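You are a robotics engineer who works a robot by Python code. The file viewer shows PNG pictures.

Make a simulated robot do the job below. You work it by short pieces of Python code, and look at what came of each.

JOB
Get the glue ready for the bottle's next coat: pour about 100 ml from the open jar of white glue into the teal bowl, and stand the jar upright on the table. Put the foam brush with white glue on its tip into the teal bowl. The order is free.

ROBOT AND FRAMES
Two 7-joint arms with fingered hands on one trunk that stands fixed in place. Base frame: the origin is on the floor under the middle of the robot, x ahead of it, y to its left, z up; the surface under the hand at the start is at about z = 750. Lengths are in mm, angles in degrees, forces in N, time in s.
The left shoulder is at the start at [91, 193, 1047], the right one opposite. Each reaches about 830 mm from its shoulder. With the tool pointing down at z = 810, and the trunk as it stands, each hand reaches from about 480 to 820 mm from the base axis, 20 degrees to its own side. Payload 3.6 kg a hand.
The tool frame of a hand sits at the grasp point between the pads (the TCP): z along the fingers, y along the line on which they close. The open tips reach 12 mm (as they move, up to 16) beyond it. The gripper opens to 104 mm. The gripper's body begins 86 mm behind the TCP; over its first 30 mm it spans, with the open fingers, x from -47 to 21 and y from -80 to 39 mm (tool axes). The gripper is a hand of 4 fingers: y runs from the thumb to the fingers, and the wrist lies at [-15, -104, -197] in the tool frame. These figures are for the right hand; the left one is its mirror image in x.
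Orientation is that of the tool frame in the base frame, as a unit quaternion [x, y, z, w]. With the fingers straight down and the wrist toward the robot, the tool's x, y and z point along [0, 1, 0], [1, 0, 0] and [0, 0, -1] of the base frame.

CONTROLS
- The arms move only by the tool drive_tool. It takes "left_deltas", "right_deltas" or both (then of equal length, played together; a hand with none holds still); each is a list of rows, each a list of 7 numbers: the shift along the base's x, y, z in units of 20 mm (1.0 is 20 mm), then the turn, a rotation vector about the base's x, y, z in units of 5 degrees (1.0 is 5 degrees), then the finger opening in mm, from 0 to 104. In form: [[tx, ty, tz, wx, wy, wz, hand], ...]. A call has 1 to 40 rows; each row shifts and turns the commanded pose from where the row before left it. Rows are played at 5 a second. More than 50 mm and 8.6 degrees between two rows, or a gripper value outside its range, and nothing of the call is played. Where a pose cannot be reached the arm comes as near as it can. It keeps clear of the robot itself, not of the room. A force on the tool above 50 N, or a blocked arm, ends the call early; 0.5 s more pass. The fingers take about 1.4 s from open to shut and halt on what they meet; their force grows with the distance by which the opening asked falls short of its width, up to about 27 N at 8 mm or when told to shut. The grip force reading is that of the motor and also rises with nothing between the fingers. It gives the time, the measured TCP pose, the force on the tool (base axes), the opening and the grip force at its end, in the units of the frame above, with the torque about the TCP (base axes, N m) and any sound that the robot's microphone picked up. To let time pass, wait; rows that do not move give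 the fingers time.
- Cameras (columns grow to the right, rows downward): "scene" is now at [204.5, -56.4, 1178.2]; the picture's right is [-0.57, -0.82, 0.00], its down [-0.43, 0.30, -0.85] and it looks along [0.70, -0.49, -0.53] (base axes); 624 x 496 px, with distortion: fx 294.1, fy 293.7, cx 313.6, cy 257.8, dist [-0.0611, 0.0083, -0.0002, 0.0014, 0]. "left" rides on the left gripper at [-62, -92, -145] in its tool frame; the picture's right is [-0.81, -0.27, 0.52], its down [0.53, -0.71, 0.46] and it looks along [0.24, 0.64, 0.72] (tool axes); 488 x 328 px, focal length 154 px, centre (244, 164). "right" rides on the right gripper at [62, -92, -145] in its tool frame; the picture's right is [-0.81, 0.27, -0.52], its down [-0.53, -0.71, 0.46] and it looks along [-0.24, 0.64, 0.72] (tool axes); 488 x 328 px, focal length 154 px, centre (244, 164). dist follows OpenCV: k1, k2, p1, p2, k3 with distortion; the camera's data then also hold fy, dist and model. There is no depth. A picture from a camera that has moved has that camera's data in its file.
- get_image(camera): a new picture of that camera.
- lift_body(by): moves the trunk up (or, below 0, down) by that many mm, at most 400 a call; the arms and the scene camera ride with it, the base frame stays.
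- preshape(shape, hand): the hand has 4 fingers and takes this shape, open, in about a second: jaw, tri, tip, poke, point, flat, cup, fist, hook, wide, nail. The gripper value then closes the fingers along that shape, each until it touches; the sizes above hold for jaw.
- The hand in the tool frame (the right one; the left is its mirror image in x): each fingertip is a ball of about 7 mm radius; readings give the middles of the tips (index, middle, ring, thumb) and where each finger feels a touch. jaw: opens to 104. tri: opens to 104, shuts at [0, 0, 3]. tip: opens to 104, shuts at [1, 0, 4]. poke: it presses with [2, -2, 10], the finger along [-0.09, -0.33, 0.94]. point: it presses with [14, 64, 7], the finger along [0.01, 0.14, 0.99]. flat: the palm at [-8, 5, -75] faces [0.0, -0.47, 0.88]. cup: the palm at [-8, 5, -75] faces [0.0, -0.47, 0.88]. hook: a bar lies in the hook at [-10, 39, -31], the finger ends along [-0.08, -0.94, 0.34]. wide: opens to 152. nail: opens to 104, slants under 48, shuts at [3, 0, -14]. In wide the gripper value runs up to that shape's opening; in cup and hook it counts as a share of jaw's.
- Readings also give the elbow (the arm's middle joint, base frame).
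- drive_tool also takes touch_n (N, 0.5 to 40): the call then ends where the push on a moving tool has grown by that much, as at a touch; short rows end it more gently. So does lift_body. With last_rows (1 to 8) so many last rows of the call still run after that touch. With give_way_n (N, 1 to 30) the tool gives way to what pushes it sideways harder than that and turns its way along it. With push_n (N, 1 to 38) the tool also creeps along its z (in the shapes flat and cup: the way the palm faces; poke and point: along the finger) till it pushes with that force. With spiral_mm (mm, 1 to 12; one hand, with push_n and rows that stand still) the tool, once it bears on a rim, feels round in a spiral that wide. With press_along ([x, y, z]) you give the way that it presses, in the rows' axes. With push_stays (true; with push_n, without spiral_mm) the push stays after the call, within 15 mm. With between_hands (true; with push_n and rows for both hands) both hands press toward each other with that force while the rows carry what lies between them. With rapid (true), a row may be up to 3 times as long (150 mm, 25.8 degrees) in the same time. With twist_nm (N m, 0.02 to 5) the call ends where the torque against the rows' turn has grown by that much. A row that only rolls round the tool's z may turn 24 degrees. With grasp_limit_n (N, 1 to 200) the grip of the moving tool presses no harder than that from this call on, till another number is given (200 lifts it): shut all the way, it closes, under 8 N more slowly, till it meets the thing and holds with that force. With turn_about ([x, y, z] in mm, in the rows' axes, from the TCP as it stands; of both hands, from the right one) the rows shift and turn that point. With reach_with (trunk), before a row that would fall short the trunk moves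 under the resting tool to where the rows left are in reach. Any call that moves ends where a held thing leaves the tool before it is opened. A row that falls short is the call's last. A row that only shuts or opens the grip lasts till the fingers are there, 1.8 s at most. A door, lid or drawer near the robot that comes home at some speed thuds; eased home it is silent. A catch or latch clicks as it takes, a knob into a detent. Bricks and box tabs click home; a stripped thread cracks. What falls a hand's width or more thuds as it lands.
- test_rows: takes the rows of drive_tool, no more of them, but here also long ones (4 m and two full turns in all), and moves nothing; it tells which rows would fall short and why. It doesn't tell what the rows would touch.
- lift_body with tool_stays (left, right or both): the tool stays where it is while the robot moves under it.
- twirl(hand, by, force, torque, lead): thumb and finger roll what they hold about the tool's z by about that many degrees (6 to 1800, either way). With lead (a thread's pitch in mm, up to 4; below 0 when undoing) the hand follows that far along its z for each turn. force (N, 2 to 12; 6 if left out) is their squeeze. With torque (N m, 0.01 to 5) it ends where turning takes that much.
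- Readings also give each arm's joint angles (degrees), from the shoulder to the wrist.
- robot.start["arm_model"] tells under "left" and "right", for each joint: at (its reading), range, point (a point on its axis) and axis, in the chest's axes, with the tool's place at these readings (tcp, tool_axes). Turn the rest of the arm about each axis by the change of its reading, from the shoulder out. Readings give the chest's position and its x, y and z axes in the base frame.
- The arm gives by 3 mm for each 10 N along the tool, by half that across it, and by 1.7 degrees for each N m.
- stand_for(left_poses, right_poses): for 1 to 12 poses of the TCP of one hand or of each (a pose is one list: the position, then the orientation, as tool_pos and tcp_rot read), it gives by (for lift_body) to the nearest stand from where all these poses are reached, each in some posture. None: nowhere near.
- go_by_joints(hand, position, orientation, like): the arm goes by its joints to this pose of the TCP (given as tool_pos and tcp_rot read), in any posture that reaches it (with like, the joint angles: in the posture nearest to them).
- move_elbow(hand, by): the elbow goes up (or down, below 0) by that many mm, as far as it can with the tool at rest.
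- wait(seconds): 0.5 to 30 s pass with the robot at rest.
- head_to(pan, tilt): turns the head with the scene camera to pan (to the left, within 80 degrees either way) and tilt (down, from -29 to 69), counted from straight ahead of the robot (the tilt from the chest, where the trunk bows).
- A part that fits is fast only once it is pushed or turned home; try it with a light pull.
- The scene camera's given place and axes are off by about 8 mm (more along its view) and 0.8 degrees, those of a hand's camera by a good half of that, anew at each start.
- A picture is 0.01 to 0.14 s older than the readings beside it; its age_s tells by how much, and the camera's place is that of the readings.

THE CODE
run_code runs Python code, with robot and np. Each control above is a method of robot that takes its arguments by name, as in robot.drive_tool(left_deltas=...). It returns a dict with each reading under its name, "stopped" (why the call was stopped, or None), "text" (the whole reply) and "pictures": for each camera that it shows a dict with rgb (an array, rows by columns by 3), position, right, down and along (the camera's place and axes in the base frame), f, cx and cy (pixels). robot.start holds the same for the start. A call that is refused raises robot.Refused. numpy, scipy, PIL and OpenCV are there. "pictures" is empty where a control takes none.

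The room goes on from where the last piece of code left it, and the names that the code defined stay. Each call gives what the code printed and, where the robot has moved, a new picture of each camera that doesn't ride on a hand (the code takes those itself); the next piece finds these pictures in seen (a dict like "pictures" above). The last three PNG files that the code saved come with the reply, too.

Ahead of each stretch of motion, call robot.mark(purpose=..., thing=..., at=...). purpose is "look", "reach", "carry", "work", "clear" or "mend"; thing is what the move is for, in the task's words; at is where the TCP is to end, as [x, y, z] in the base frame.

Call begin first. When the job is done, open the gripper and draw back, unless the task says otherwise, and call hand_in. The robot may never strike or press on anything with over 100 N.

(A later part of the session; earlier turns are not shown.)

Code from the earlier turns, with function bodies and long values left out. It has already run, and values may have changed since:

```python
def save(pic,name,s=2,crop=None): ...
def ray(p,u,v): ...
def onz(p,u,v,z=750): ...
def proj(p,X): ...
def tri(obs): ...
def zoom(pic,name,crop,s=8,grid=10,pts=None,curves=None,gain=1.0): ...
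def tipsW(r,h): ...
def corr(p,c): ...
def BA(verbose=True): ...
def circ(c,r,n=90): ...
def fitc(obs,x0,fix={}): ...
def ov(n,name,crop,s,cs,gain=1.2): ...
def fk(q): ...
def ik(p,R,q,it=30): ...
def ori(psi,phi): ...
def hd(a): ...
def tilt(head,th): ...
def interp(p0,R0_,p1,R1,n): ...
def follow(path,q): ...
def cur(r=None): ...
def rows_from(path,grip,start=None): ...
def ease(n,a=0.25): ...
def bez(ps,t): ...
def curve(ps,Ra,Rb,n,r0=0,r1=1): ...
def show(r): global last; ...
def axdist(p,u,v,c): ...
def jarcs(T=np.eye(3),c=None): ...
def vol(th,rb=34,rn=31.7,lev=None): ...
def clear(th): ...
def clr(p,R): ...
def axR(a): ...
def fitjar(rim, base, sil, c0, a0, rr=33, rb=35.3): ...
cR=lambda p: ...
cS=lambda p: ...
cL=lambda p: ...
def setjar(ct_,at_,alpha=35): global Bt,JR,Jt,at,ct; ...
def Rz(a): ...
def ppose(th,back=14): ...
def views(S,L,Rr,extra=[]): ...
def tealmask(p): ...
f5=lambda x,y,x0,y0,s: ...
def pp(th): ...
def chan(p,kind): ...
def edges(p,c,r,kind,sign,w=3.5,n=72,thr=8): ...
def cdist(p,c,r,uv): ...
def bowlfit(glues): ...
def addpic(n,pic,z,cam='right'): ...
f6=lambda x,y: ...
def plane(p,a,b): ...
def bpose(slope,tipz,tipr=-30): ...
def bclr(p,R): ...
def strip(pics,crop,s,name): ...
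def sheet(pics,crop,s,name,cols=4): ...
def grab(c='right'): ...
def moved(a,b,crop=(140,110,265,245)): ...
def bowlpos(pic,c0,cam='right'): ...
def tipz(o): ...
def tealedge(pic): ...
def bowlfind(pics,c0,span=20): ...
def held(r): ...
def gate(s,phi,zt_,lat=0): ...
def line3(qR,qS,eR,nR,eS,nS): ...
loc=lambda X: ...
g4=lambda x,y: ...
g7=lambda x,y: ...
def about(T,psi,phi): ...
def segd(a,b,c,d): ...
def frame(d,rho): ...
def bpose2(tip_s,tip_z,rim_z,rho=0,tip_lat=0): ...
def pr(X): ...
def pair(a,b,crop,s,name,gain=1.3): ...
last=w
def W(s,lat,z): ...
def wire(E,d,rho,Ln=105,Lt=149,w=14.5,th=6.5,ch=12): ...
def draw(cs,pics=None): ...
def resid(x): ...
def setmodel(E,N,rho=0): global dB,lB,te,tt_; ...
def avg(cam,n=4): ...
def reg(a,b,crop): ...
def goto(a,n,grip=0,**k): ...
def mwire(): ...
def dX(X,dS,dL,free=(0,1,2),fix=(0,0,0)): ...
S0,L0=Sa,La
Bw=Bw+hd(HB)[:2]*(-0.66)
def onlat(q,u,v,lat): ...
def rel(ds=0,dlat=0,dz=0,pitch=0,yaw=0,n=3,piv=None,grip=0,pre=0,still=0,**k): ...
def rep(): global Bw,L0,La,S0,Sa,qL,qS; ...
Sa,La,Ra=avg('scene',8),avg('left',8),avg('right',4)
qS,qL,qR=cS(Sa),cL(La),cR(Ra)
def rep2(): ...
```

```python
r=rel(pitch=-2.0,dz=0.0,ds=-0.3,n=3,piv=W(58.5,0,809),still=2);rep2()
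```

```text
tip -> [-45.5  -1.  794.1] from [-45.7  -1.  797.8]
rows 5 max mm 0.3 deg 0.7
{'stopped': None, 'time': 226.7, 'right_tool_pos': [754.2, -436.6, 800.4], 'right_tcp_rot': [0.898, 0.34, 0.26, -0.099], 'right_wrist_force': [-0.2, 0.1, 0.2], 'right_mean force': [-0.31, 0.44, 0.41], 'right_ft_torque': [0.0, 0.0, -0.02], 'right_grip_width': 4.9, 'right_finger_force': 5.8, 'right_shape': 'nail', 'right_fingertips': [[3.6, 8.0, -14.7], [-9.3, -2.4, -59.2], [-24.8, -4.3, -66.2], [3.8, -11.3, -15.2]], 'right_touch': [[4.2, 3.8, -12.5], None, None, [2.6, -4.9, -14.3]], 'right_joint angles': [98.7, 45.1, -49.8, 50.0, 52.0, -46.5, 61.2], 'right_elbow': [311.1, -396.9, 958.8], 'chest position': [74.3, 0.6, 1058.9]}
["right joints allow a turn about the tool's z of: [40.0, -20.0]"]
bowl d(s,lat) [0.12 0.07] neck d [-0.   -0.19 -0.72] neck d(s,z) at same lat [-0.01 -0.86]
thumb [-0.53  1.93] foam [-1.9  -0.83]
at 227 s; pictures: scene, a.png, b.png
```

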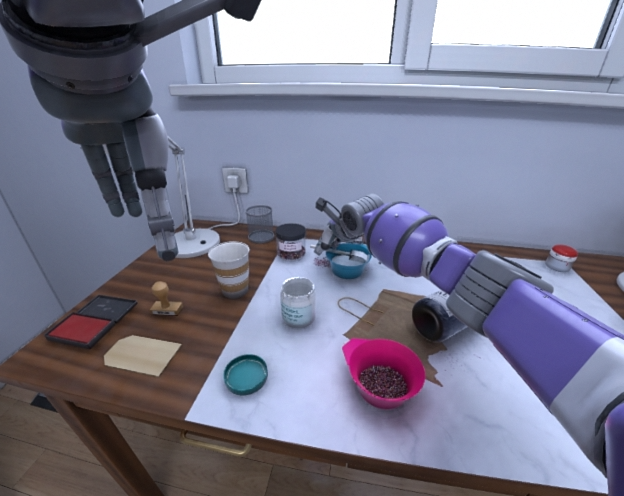

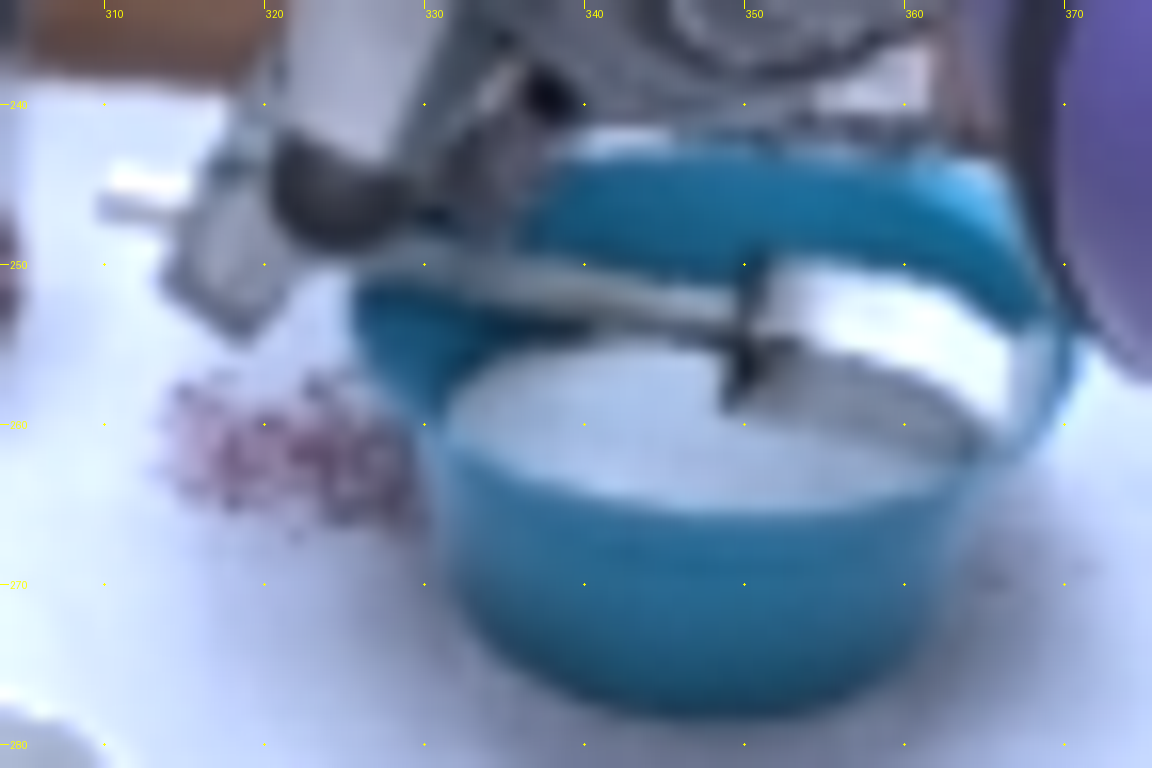

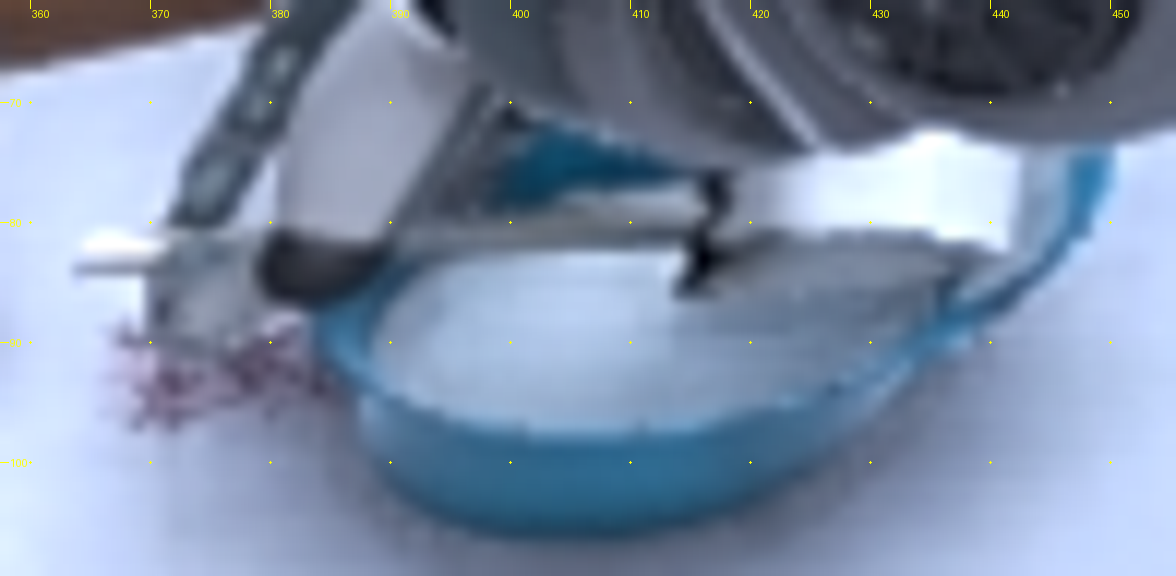

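```python
r=rel(dz=-0.7,ds=-0.3,n=1,still=3,grasp_limit_n=3);rep2()
```

```text
tip -> [-46.4  -0.9 793.4] from [-46.1  -0.9 794.1]
rows 4 max mm 0.8 deg 0.0
{'stopped': None, 'time': 227.7, 'right_tool_pos': [753.5, -436.2, 800.0], 'right_tcp_rot': [0.898, 0.34, 0.26, -0.099], 'right_wrist_force': [0.0, 0.5, 0.1], 'right_mean force': [0.48, 0.41, 0.17], 'right_ft_torque': [-0.02, -0.01, 0.04], 'right_grip_width': 4.5, 'right_finger_force': 3.2, 'right_shape': 'nail', 'right_fingertips': [[3.8, 8.8, -13.2], [-9.5, -3.5, -54.2], [-25.1, -5.4, -62.0], [3.8, -11.3, -15.2]], 'right_touch': [[3.4, 2.6, -11.8], None, None, [2.7, -4.6, -13.4]], 'right_joint angles': [98.7, 45.1, -49.8, 49.9, 52.0, -46.4, 61.2], 'right_elbow': [311.1, -396.9, 958.8], 'chest position': [74.3, 0.6, 1058.9]}
["right joints allow a turn about the tool's z of: [40.0, -20.0]"]
bowl d(s,lat) [-0.16  0.15] neck d [-0.46 -0.26  0.84] neck d(s,z) at same lat [-0.47  0.65]
thumb [-0.21 -1.15] foam [-0.64  0.94]
at 228 s; pictures: scene, a.png, b.png
```

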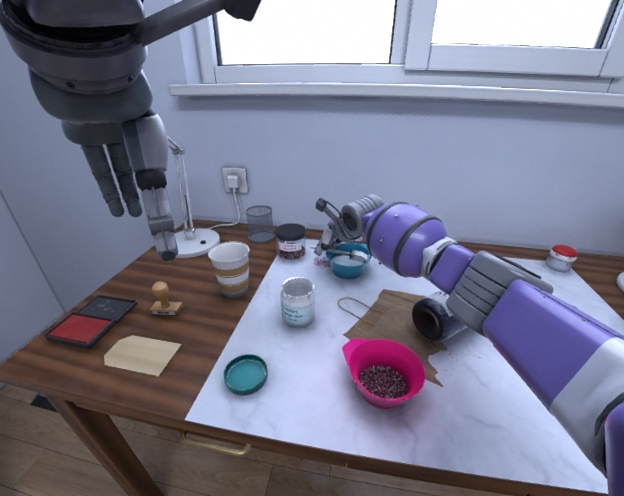

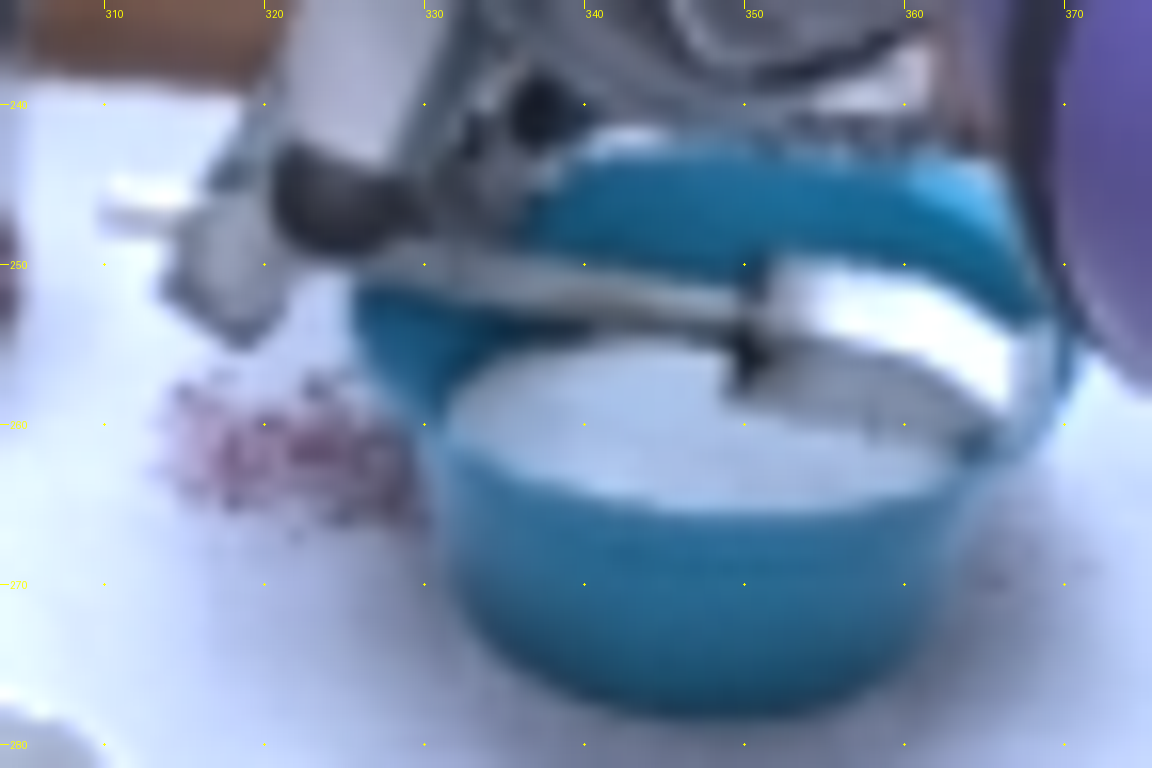

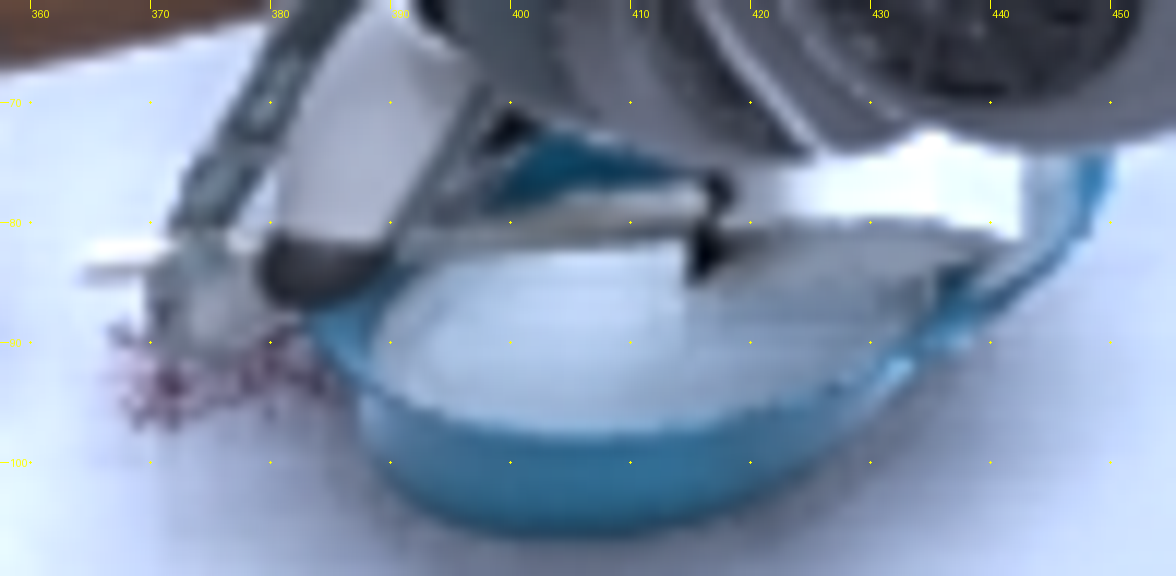

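```python
robot.mark(purpose='mend',thing='foam brush with white glue on its tip',at=[753.5,-436.2,800.0])
r=robot.drive_tool(right_deltas=[[0,0,0,0,0,0,10.5]]);show(r)
seq=[grab('scene') for _ in range(4)]
r=robot.wait(seconds=1.0);show(r)
seq+=[grab('scene') for _ in range(4)]
sheet(seq,(300,230,380,285),5,'c.png',cols=3)
rep2()
```

```text
{'stopped': None, 'time': 228.8, 'right_tool_pos': [753.5, -436.3, 800.2], 'right_tcp_rot': [0.898, 0.34, 0.26, -0.099], 'right_wrist_force': [0.6, -0.1, 1.8], 'right_mean force': [-0.14, -0.04, 0.29], 'right_ft_torque': [-0.03, -0.01, -0.06], 'right_grip_width': 10.9, 'right_finger_force': 0.0, 'right_shape': 'nail', 'right_fingertips': [[2.7, 12.9, -13.1], [-8.5, -3.9, -50.7], [-24.4, -6.8, -58.1], [3.4, -13.5, -14.8]], 'right_touch': [[2.9, 6.4, -17.2], [-11.0, 3.6, -25.8], None, None], 'right_joint angles': [98.7, 45.1, -49.8, 49.9, 52.0, -46.4, 61.2], 'right_elbow': [311.1, -396.9, 958.8], 'chest position': [74.2, 0.6, 1059.0]}
["right joints allow a turn about the tool's z of: [40.0, -20.0]"]
{'stopped': None, 'time': 230.2, 'right_tool_pos': [754.3, -436.6, 800.7], 'right_tcp_rot': [0.899, 0.34, 0.259, -0.099], 'right_wrist_force': [0.1, 0.3, 1.5], 'right_mean force': [-0.13, 0.12, 2.39], 'right_ft_torque': [-0.06, 0.02, -0.03], 'right_grip_width': 11.6, 'right_finger_force': 0.0, 'right_shape': 'nail', 'right_fingertips': [[3.7, 12.4, -14.4], [-8.9, -3.7, -48.0], [-24.2, -7.7, -56.8], [2.1, -13.9, -14.7]], 'right_touch': [[3.0, 6.4, -16.1], [-9.4, 5.8, -24.2], None, None], 'right_joint angles': [98.7, 45.1, -49.8, 49.9, 51.9, -46.5, 61.2], 'right_elbow': [311.1, -396.9, 958.8], 'chest position': [74.1, 0.7, 1059.0]}
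[]
bowl d(s,lat) [1.85 2.44] neck d [-15.16 -68.78  49.74] neck d(s,z) at same lat [-20.79   0.55]
thumb [-0.74 -0.59] foam [ 7.38 -3.17]
at 232 s; pictures: scene, c.png, a.png, b.png
```

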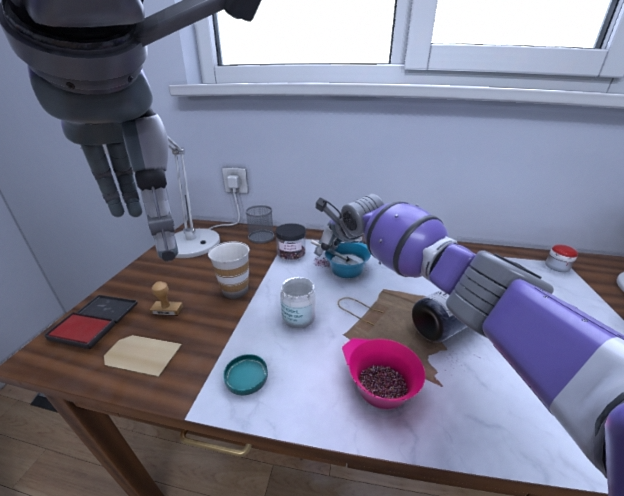

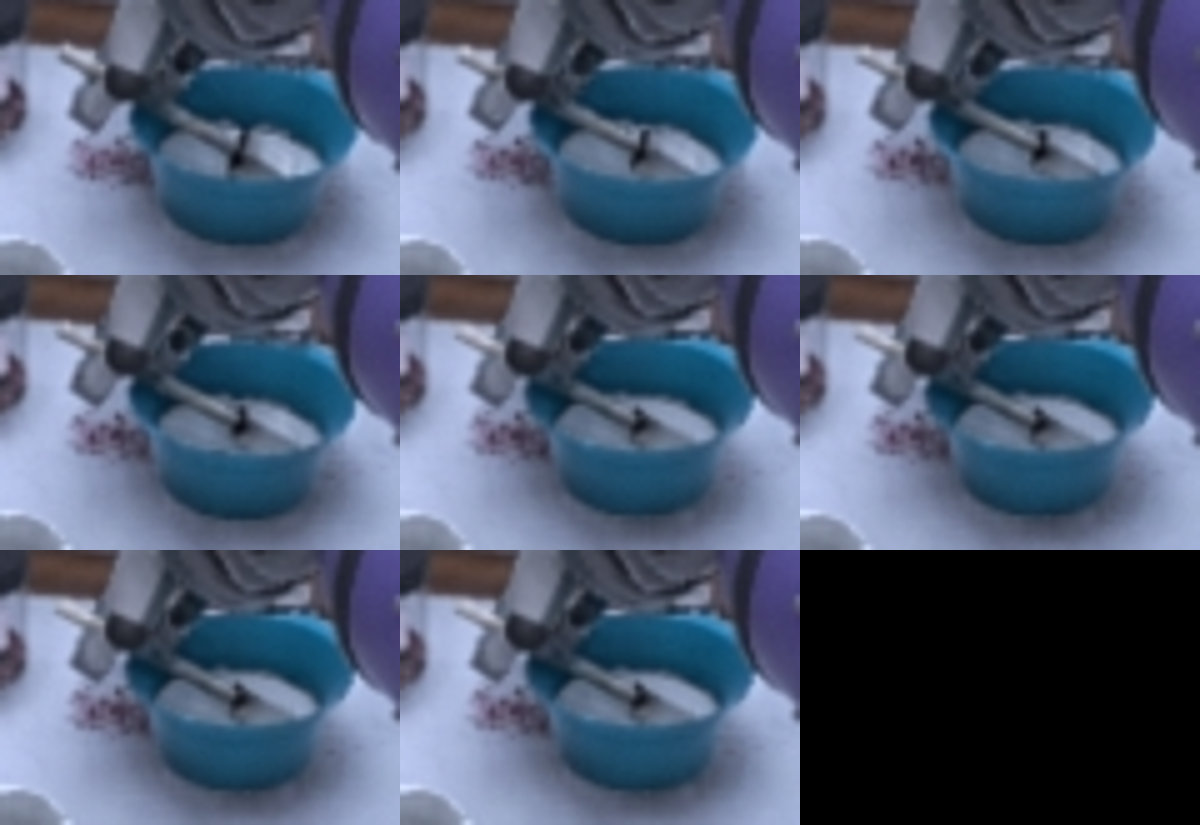

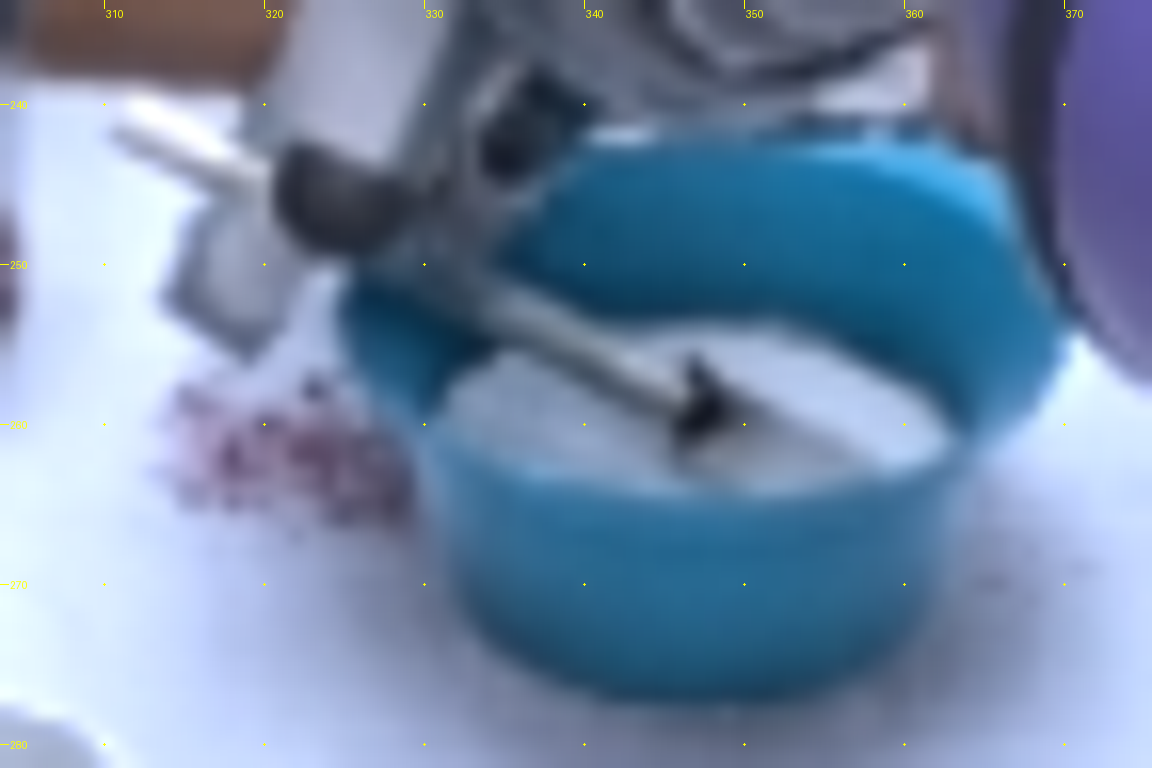

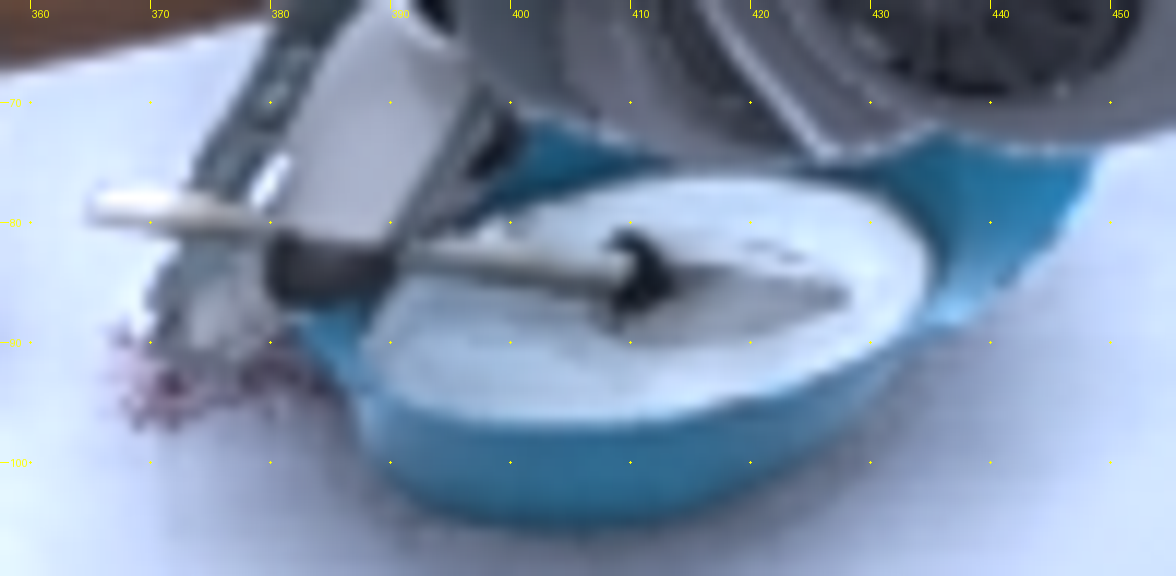

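```python
Ra=grab('right');qR=cR(Ra)
p,R=cur()
E,res=tri([(qS,310.7,241.3),(qL,365,79.3)]);print(loc(E),loc(onlat(qS,310.7,241.3,0)),loc(onlat(qL,365,79.3,0)))
N,res=tri([(qS,346.5,259),(qL,409.8,83.5)]);print(loc(N),loc(onlat(qS,346.5,259,0)),loc(onlat(qL,409.8,83.5,0)))
print([loc(t) for t in tipsW(last,'right')],[loc(p+R@np.array(t)) for t in last['right_touch'] if t])
zoom(qR,'c.png',(210,160,380,290),7,gain=1.3,curves=[proj(qR,circ([*Bw,801.5],59.5))])
cs=[circ([*Bw,801.5],59.5),circ([*Bw,750],40)]
zoom(qS,'a.png',(304,234,376,282),16,gain=1.3,curves=[proj(qS,c) for c in cs])
```

```text
[100.2  11.1 822. ] [ 98.   -0.  828.1] [ 99.3   0.  831.1]
[  2.5  23.9 771.5] [  2.4   0.  785.3] [  4.4   0.  794. ]
[array([ 78. ,  15.6, 814.8]), array([ 50.5,  -2.2, 836.6]), array([ 33.1,  -7.3, 835.9]), array([ 78.1, -10.7, 814.3])] [array([ 76.9,   9.5, 815.9]), array([ 62.1,   8. , 816.2])]
at 234 s; pictures: c.png, a.png
```

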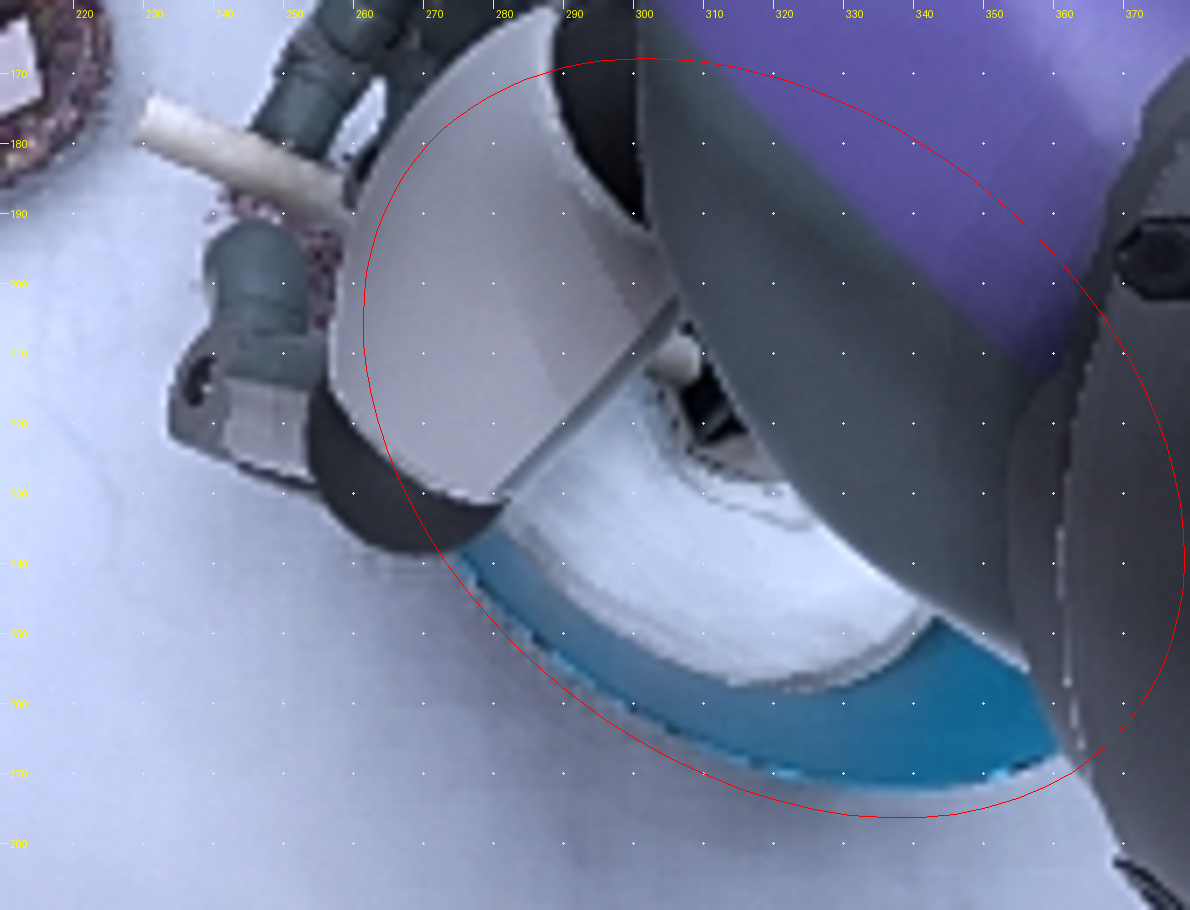

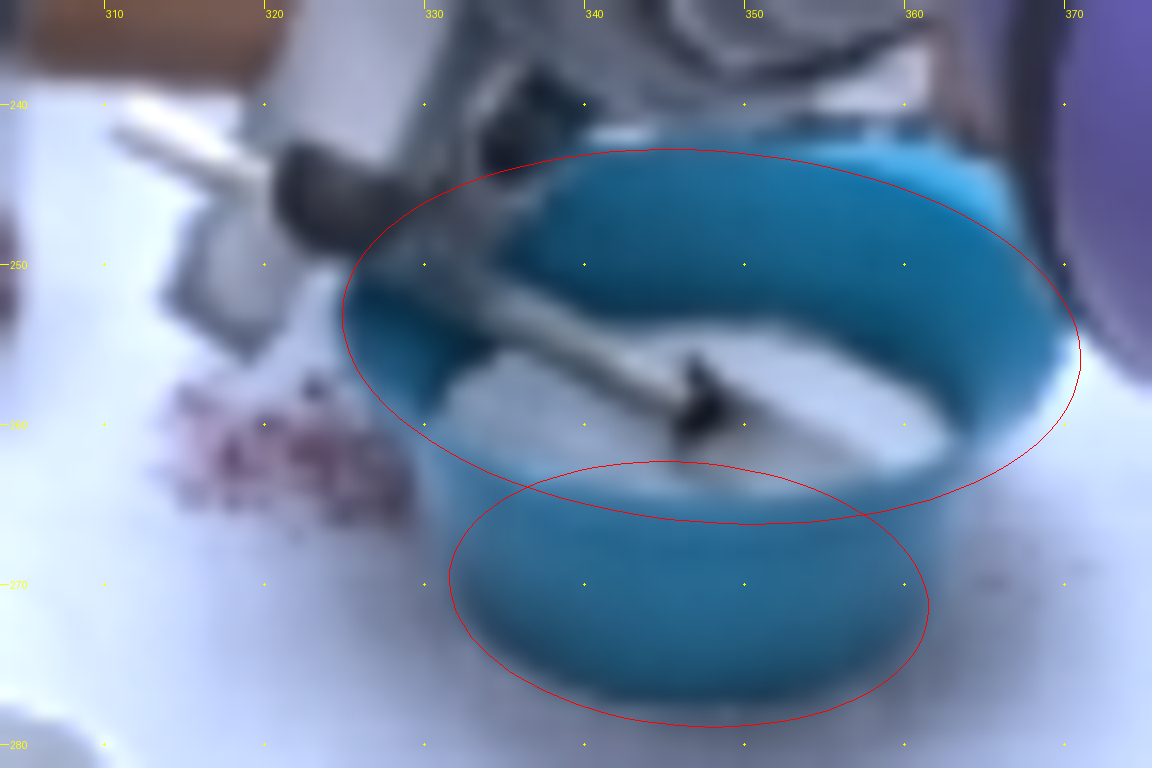

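```python
robot.mark(purpose='mend',thing='foam brush with white glue on its tip',at=[754,-436.5,802.5])
r=robot.drive_tool(right_deltas=[[0,0,0,0,0,0,0],[0,0,0.11,0,0,0,0],[0,0,0,0,0,0,0],[0,0,0,0,0,0,0]],grasp_limit_n=6);show(r);print(held(r))
rep();Ra=grab('right');qR=cR(Ra)
zoom(qR,'c.png',(210,160,380,290),7,gain=1.3,curves=[proj(qR,circ([*Bw,801.5],59.5))])
```

```text
{'stopped': None, 'time': 235.9, 'right_tool_pos': [753.2, -436.3, 800.7], 'right_tcp_rot': [0.898, 0.34, 0.26, -0.099], 'right_wrist_force': [0.5, 0.3, -0.1], 'right_mean force': [0.17, 0.08, -0.1], 'right_ft_torque': [-0.02, 0.0, -0.01], 'right_grip_width': 0.9, 'right_finger_force': 5.4, 'right_shape': 'nail', 'right_fingertips': [[3.7, 4.4, -15.2], [-8.8, -4.7, -58.1], [-25.1, -6.0, -64.2], [3.1, -6.8, -18.1]], 'right_touch': [None, [-8.3, 3.4, -30.0], None, None], 'right_joint angles': [98.8, 45.2, -49.7, 50.1, 51.9, -46.7, 61.2], 'right_elbow': [310.8, -397.0, 957.6], 'chest position': [74.3, 0.6, 1058.9]}
["right joints allow a turn about the tool's z of: [40.0, -20.0]"]
False
bowl d(s,lat) [0.66 0.84] neck d [-0.2  -2.52  1.35] neck d(s,z) at same lat [-0.29 -0.45]
at 237 s; pictures: scene, a.png, b.png, c.png
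```

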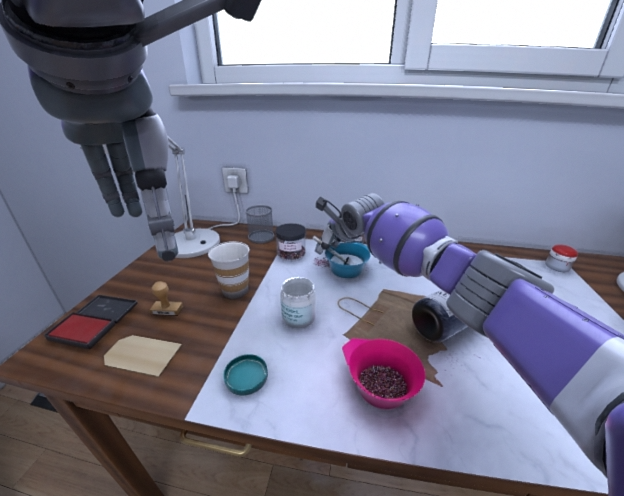

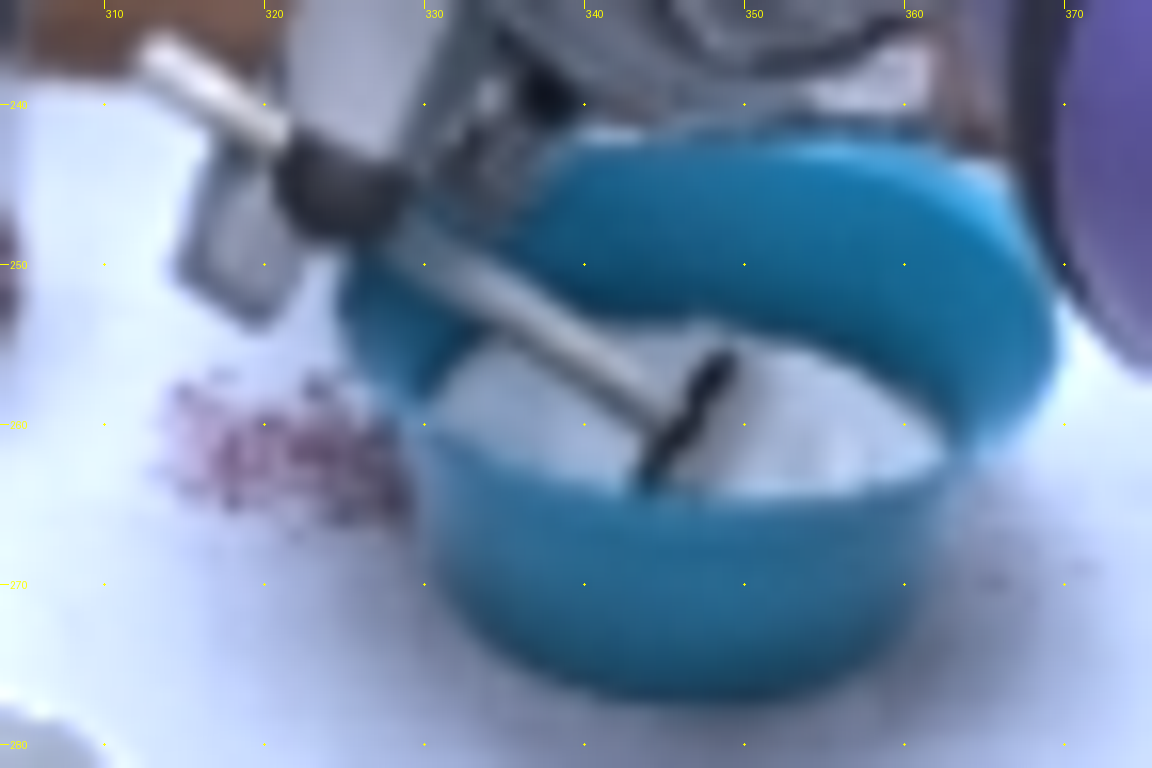

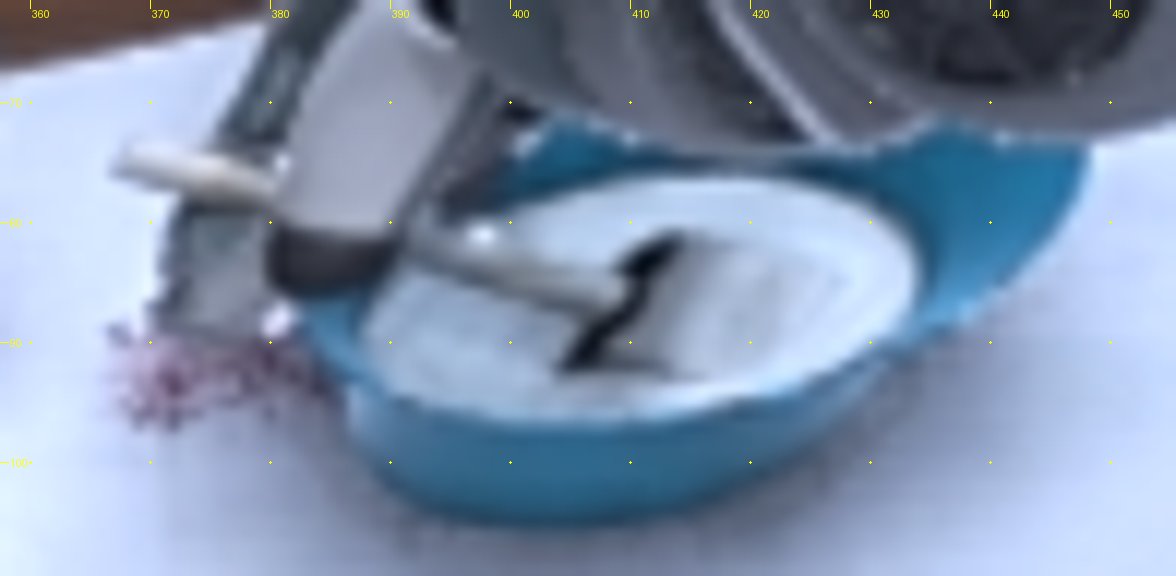

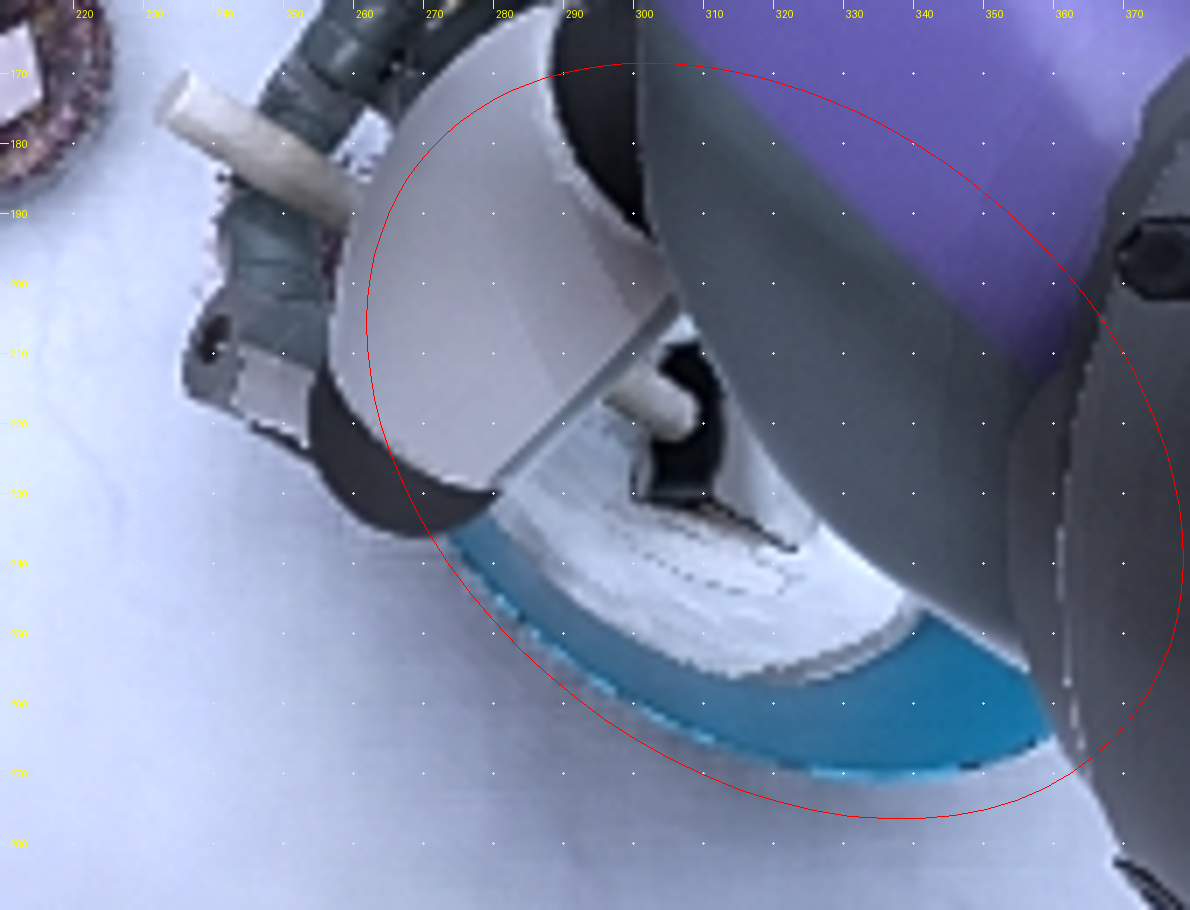

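```python
seq=[grab('right') for _ in range(8)]
print([moved(seq[i],seq[i+1],(225,165,345,260)) for i in range(7)],[s.get('age_s') for s in seq])
sheet(seq,(220,160,350,275),3,'c.png',cols=3)
print(bowlpos(Ra,Bw+[5,-3]),bowlpos(Sa,Bw+[5,-3],'scene'),bowlpos(La,Bw+[5,-3],'left'),Bw)
print(robot.get_image(camera='scene')['time'])
```

```text
[0, 0, 0, 0, 0, 0, 0] [0.11, 0.11, 0.11, 0.11, 0.11, 0.11, 0.11, 0.11]
(array([ 696.9, -495.2]), 18) (array([ 699.4, -495.5]), 46) (array([ 699.5, -495.8]), 22) [ 693.40606602 -492.57577164]
Traceback (most recent call last):
  File "code102", line 5, in <module>
    print(robot.get_image(camera='scene')['time'])
          ~~~~~~~~~~~~~~~~~~~~~~~~~~~~~~~^^^^^^^^
KeyError: 'time'
at 239 s; pictures: c.png
```

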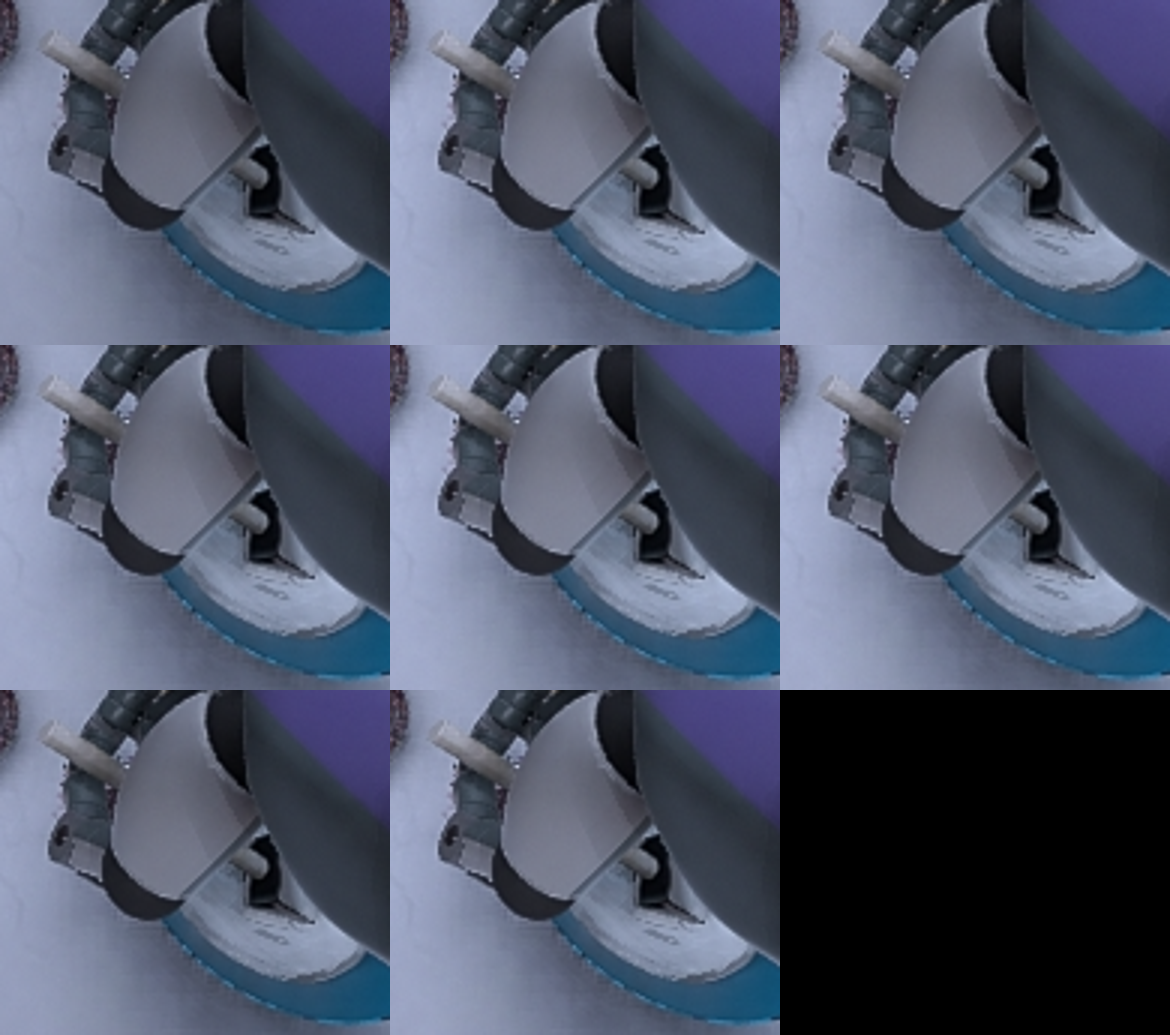

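```python
Bw=np.array([698.3,-495.4])
E,res=tri([(qR,233.5,173.5),(qS,312.6,236.4),(qL,367,74.7)]);print('end',loc(E),res)
N,res=tri([(qR,306.5,219.3),(qS,345.7,259.6),(qL,409.3,86.6)]);print('neck',loc(N),res,np.linalg.norm(E-N))
d=(N-E)/np.linalg.norm(N-E);print('slant',np.degrees(np.arcsin(-d[2])),'tip',loc(E+149*d),[loc(E+t*d) for t in (20,30,40,50)])
p,R=cur();print([loc(t) for t in tipsW(last,'right')],[loc(p+R@np.array(t)) for t in last['right_touch'] if t])
draw(wire(E,d,20),(Sa,La,Ra))
```

```text
end [ 91.5  -6.2 843.5] [array([-1.2, -1.5]), array([-0.2, -0.2]), array([0.8, 0.5])]
neck [  2.7  -9.9 786. ] [array([ 1.5, -0.7]), array([-0.2, -0.1]), array([-0.6,  0.6])] 105.80619157422727
slant 32.878622375137546 tip [-33.5 -11.4 762.6] [array([ 74.7,  -6.9, 832.6]), array([ 66.3,  -7.3, 827.2]), array([ 57.9,  -7.6, 821.8]), array([ 49.5,  -8. , 816.3])]
[array([ 75.4,   1.1, 815.5]), array([ 42.5, -10. , 845.1]), array([ 25.5, -12.3, 841.5]), array([ 74. , -10.2, 817.7])] [array([ 57.4,  -1. , 821.6])]
at 239 s; pictures: a.png, b.png, c.png
```

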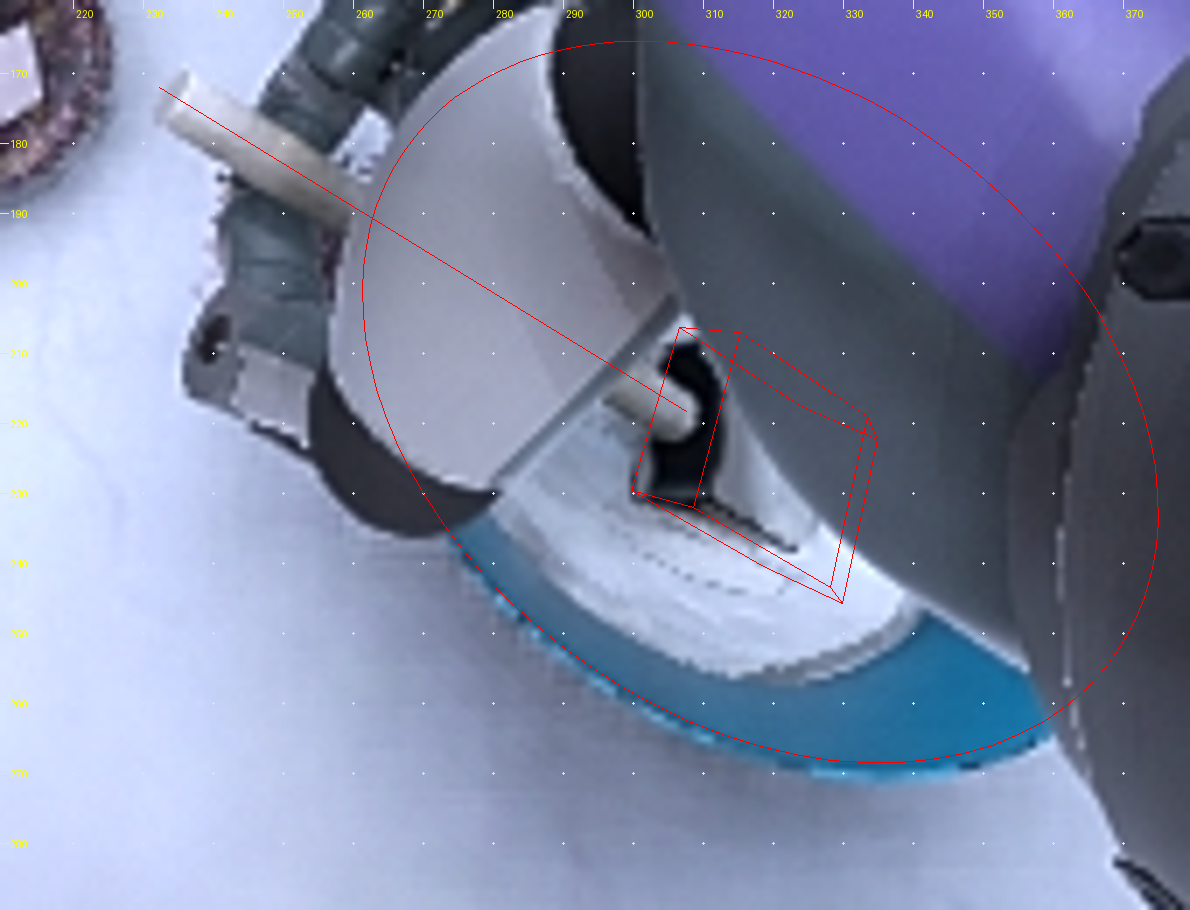

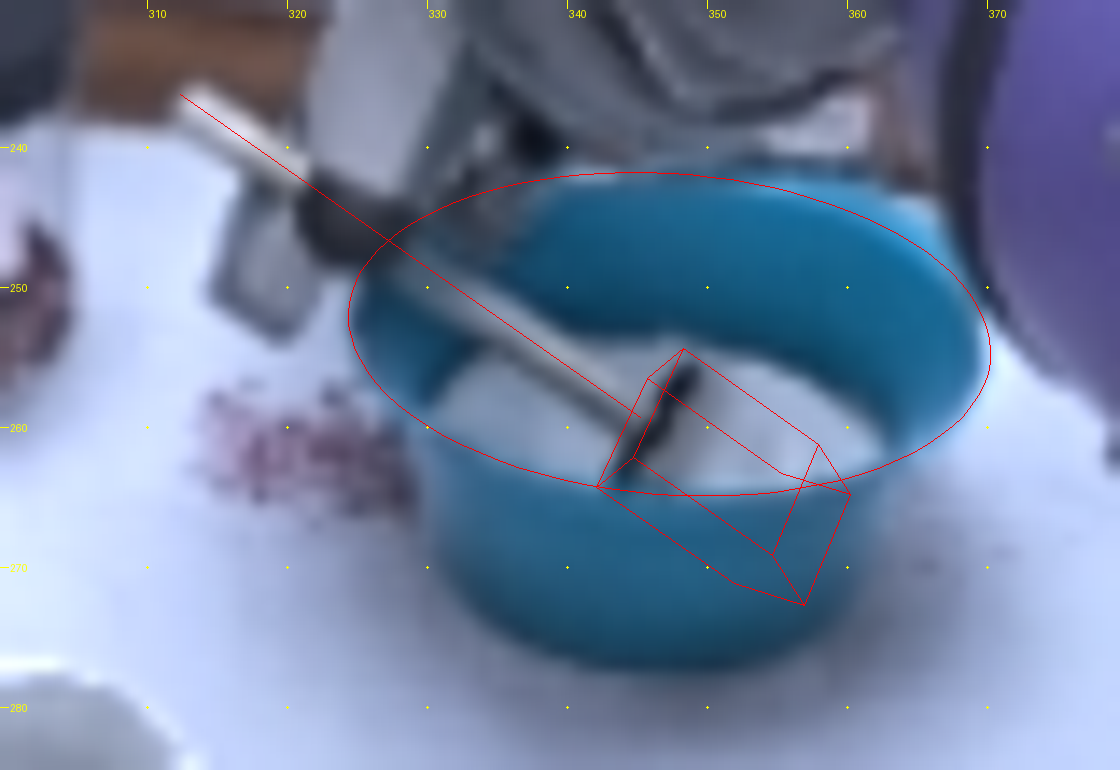

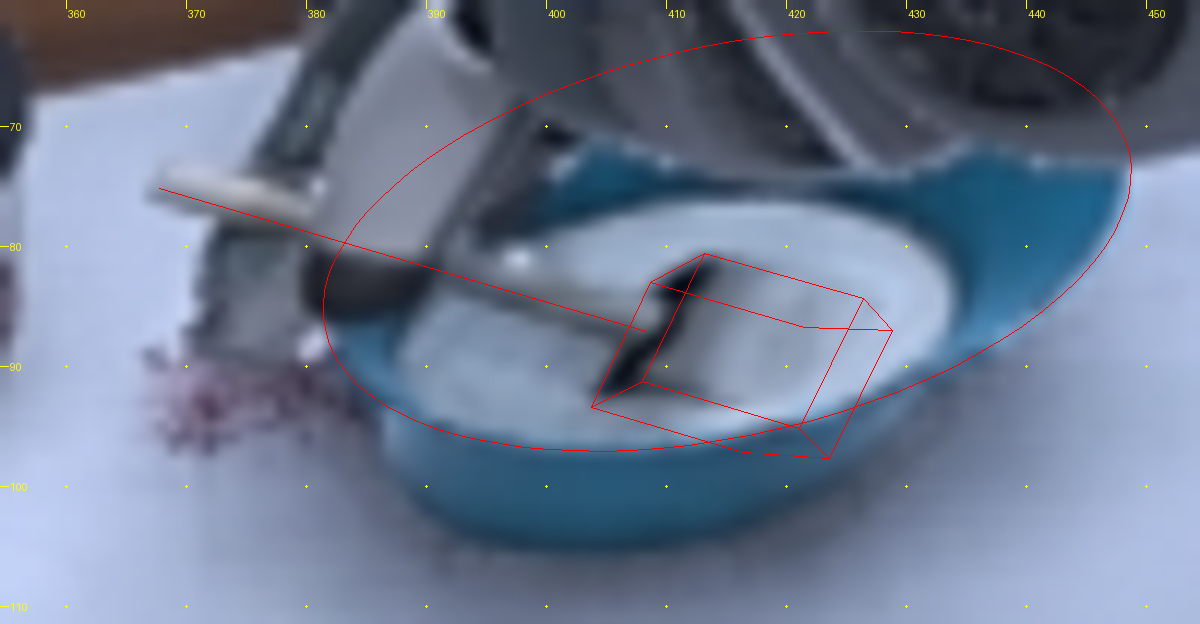

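```python
seq=[]
for k in range(4):
    r=robot.wait(seconds=0.5);last=r;print(r['time'],r.get('right_touch'),r['right_mean force'])
    seq+=[grab('right') for _ in range(3)]
print([moved(seq[i],seq[i+1],(225,165,345,260)) for i in range(len(seq)-1)],[s.get('age_s') for s in seq])
sheet(seq,(220,160,350,275),3,'c.png',cols=4)
```

```text
239.5 None [-0.16, -0.34, -0.13]
240.0 None [-0.2, 0.12, 0.23]
240.5 None [0.17, -0.14, -0.03]
241.0 None [0.19, -0.37, -0.1]
[0, 0, 0, 0, 0, 0, 0, 0, 0, 0, 0] [0.088, 0.088, 0.088, 0.099, 0.099, 0.099, 0.109, 0.109, 0.109, 0.087, 0.087, 0.087]
at 241 s; pictures: scene, c.png
```

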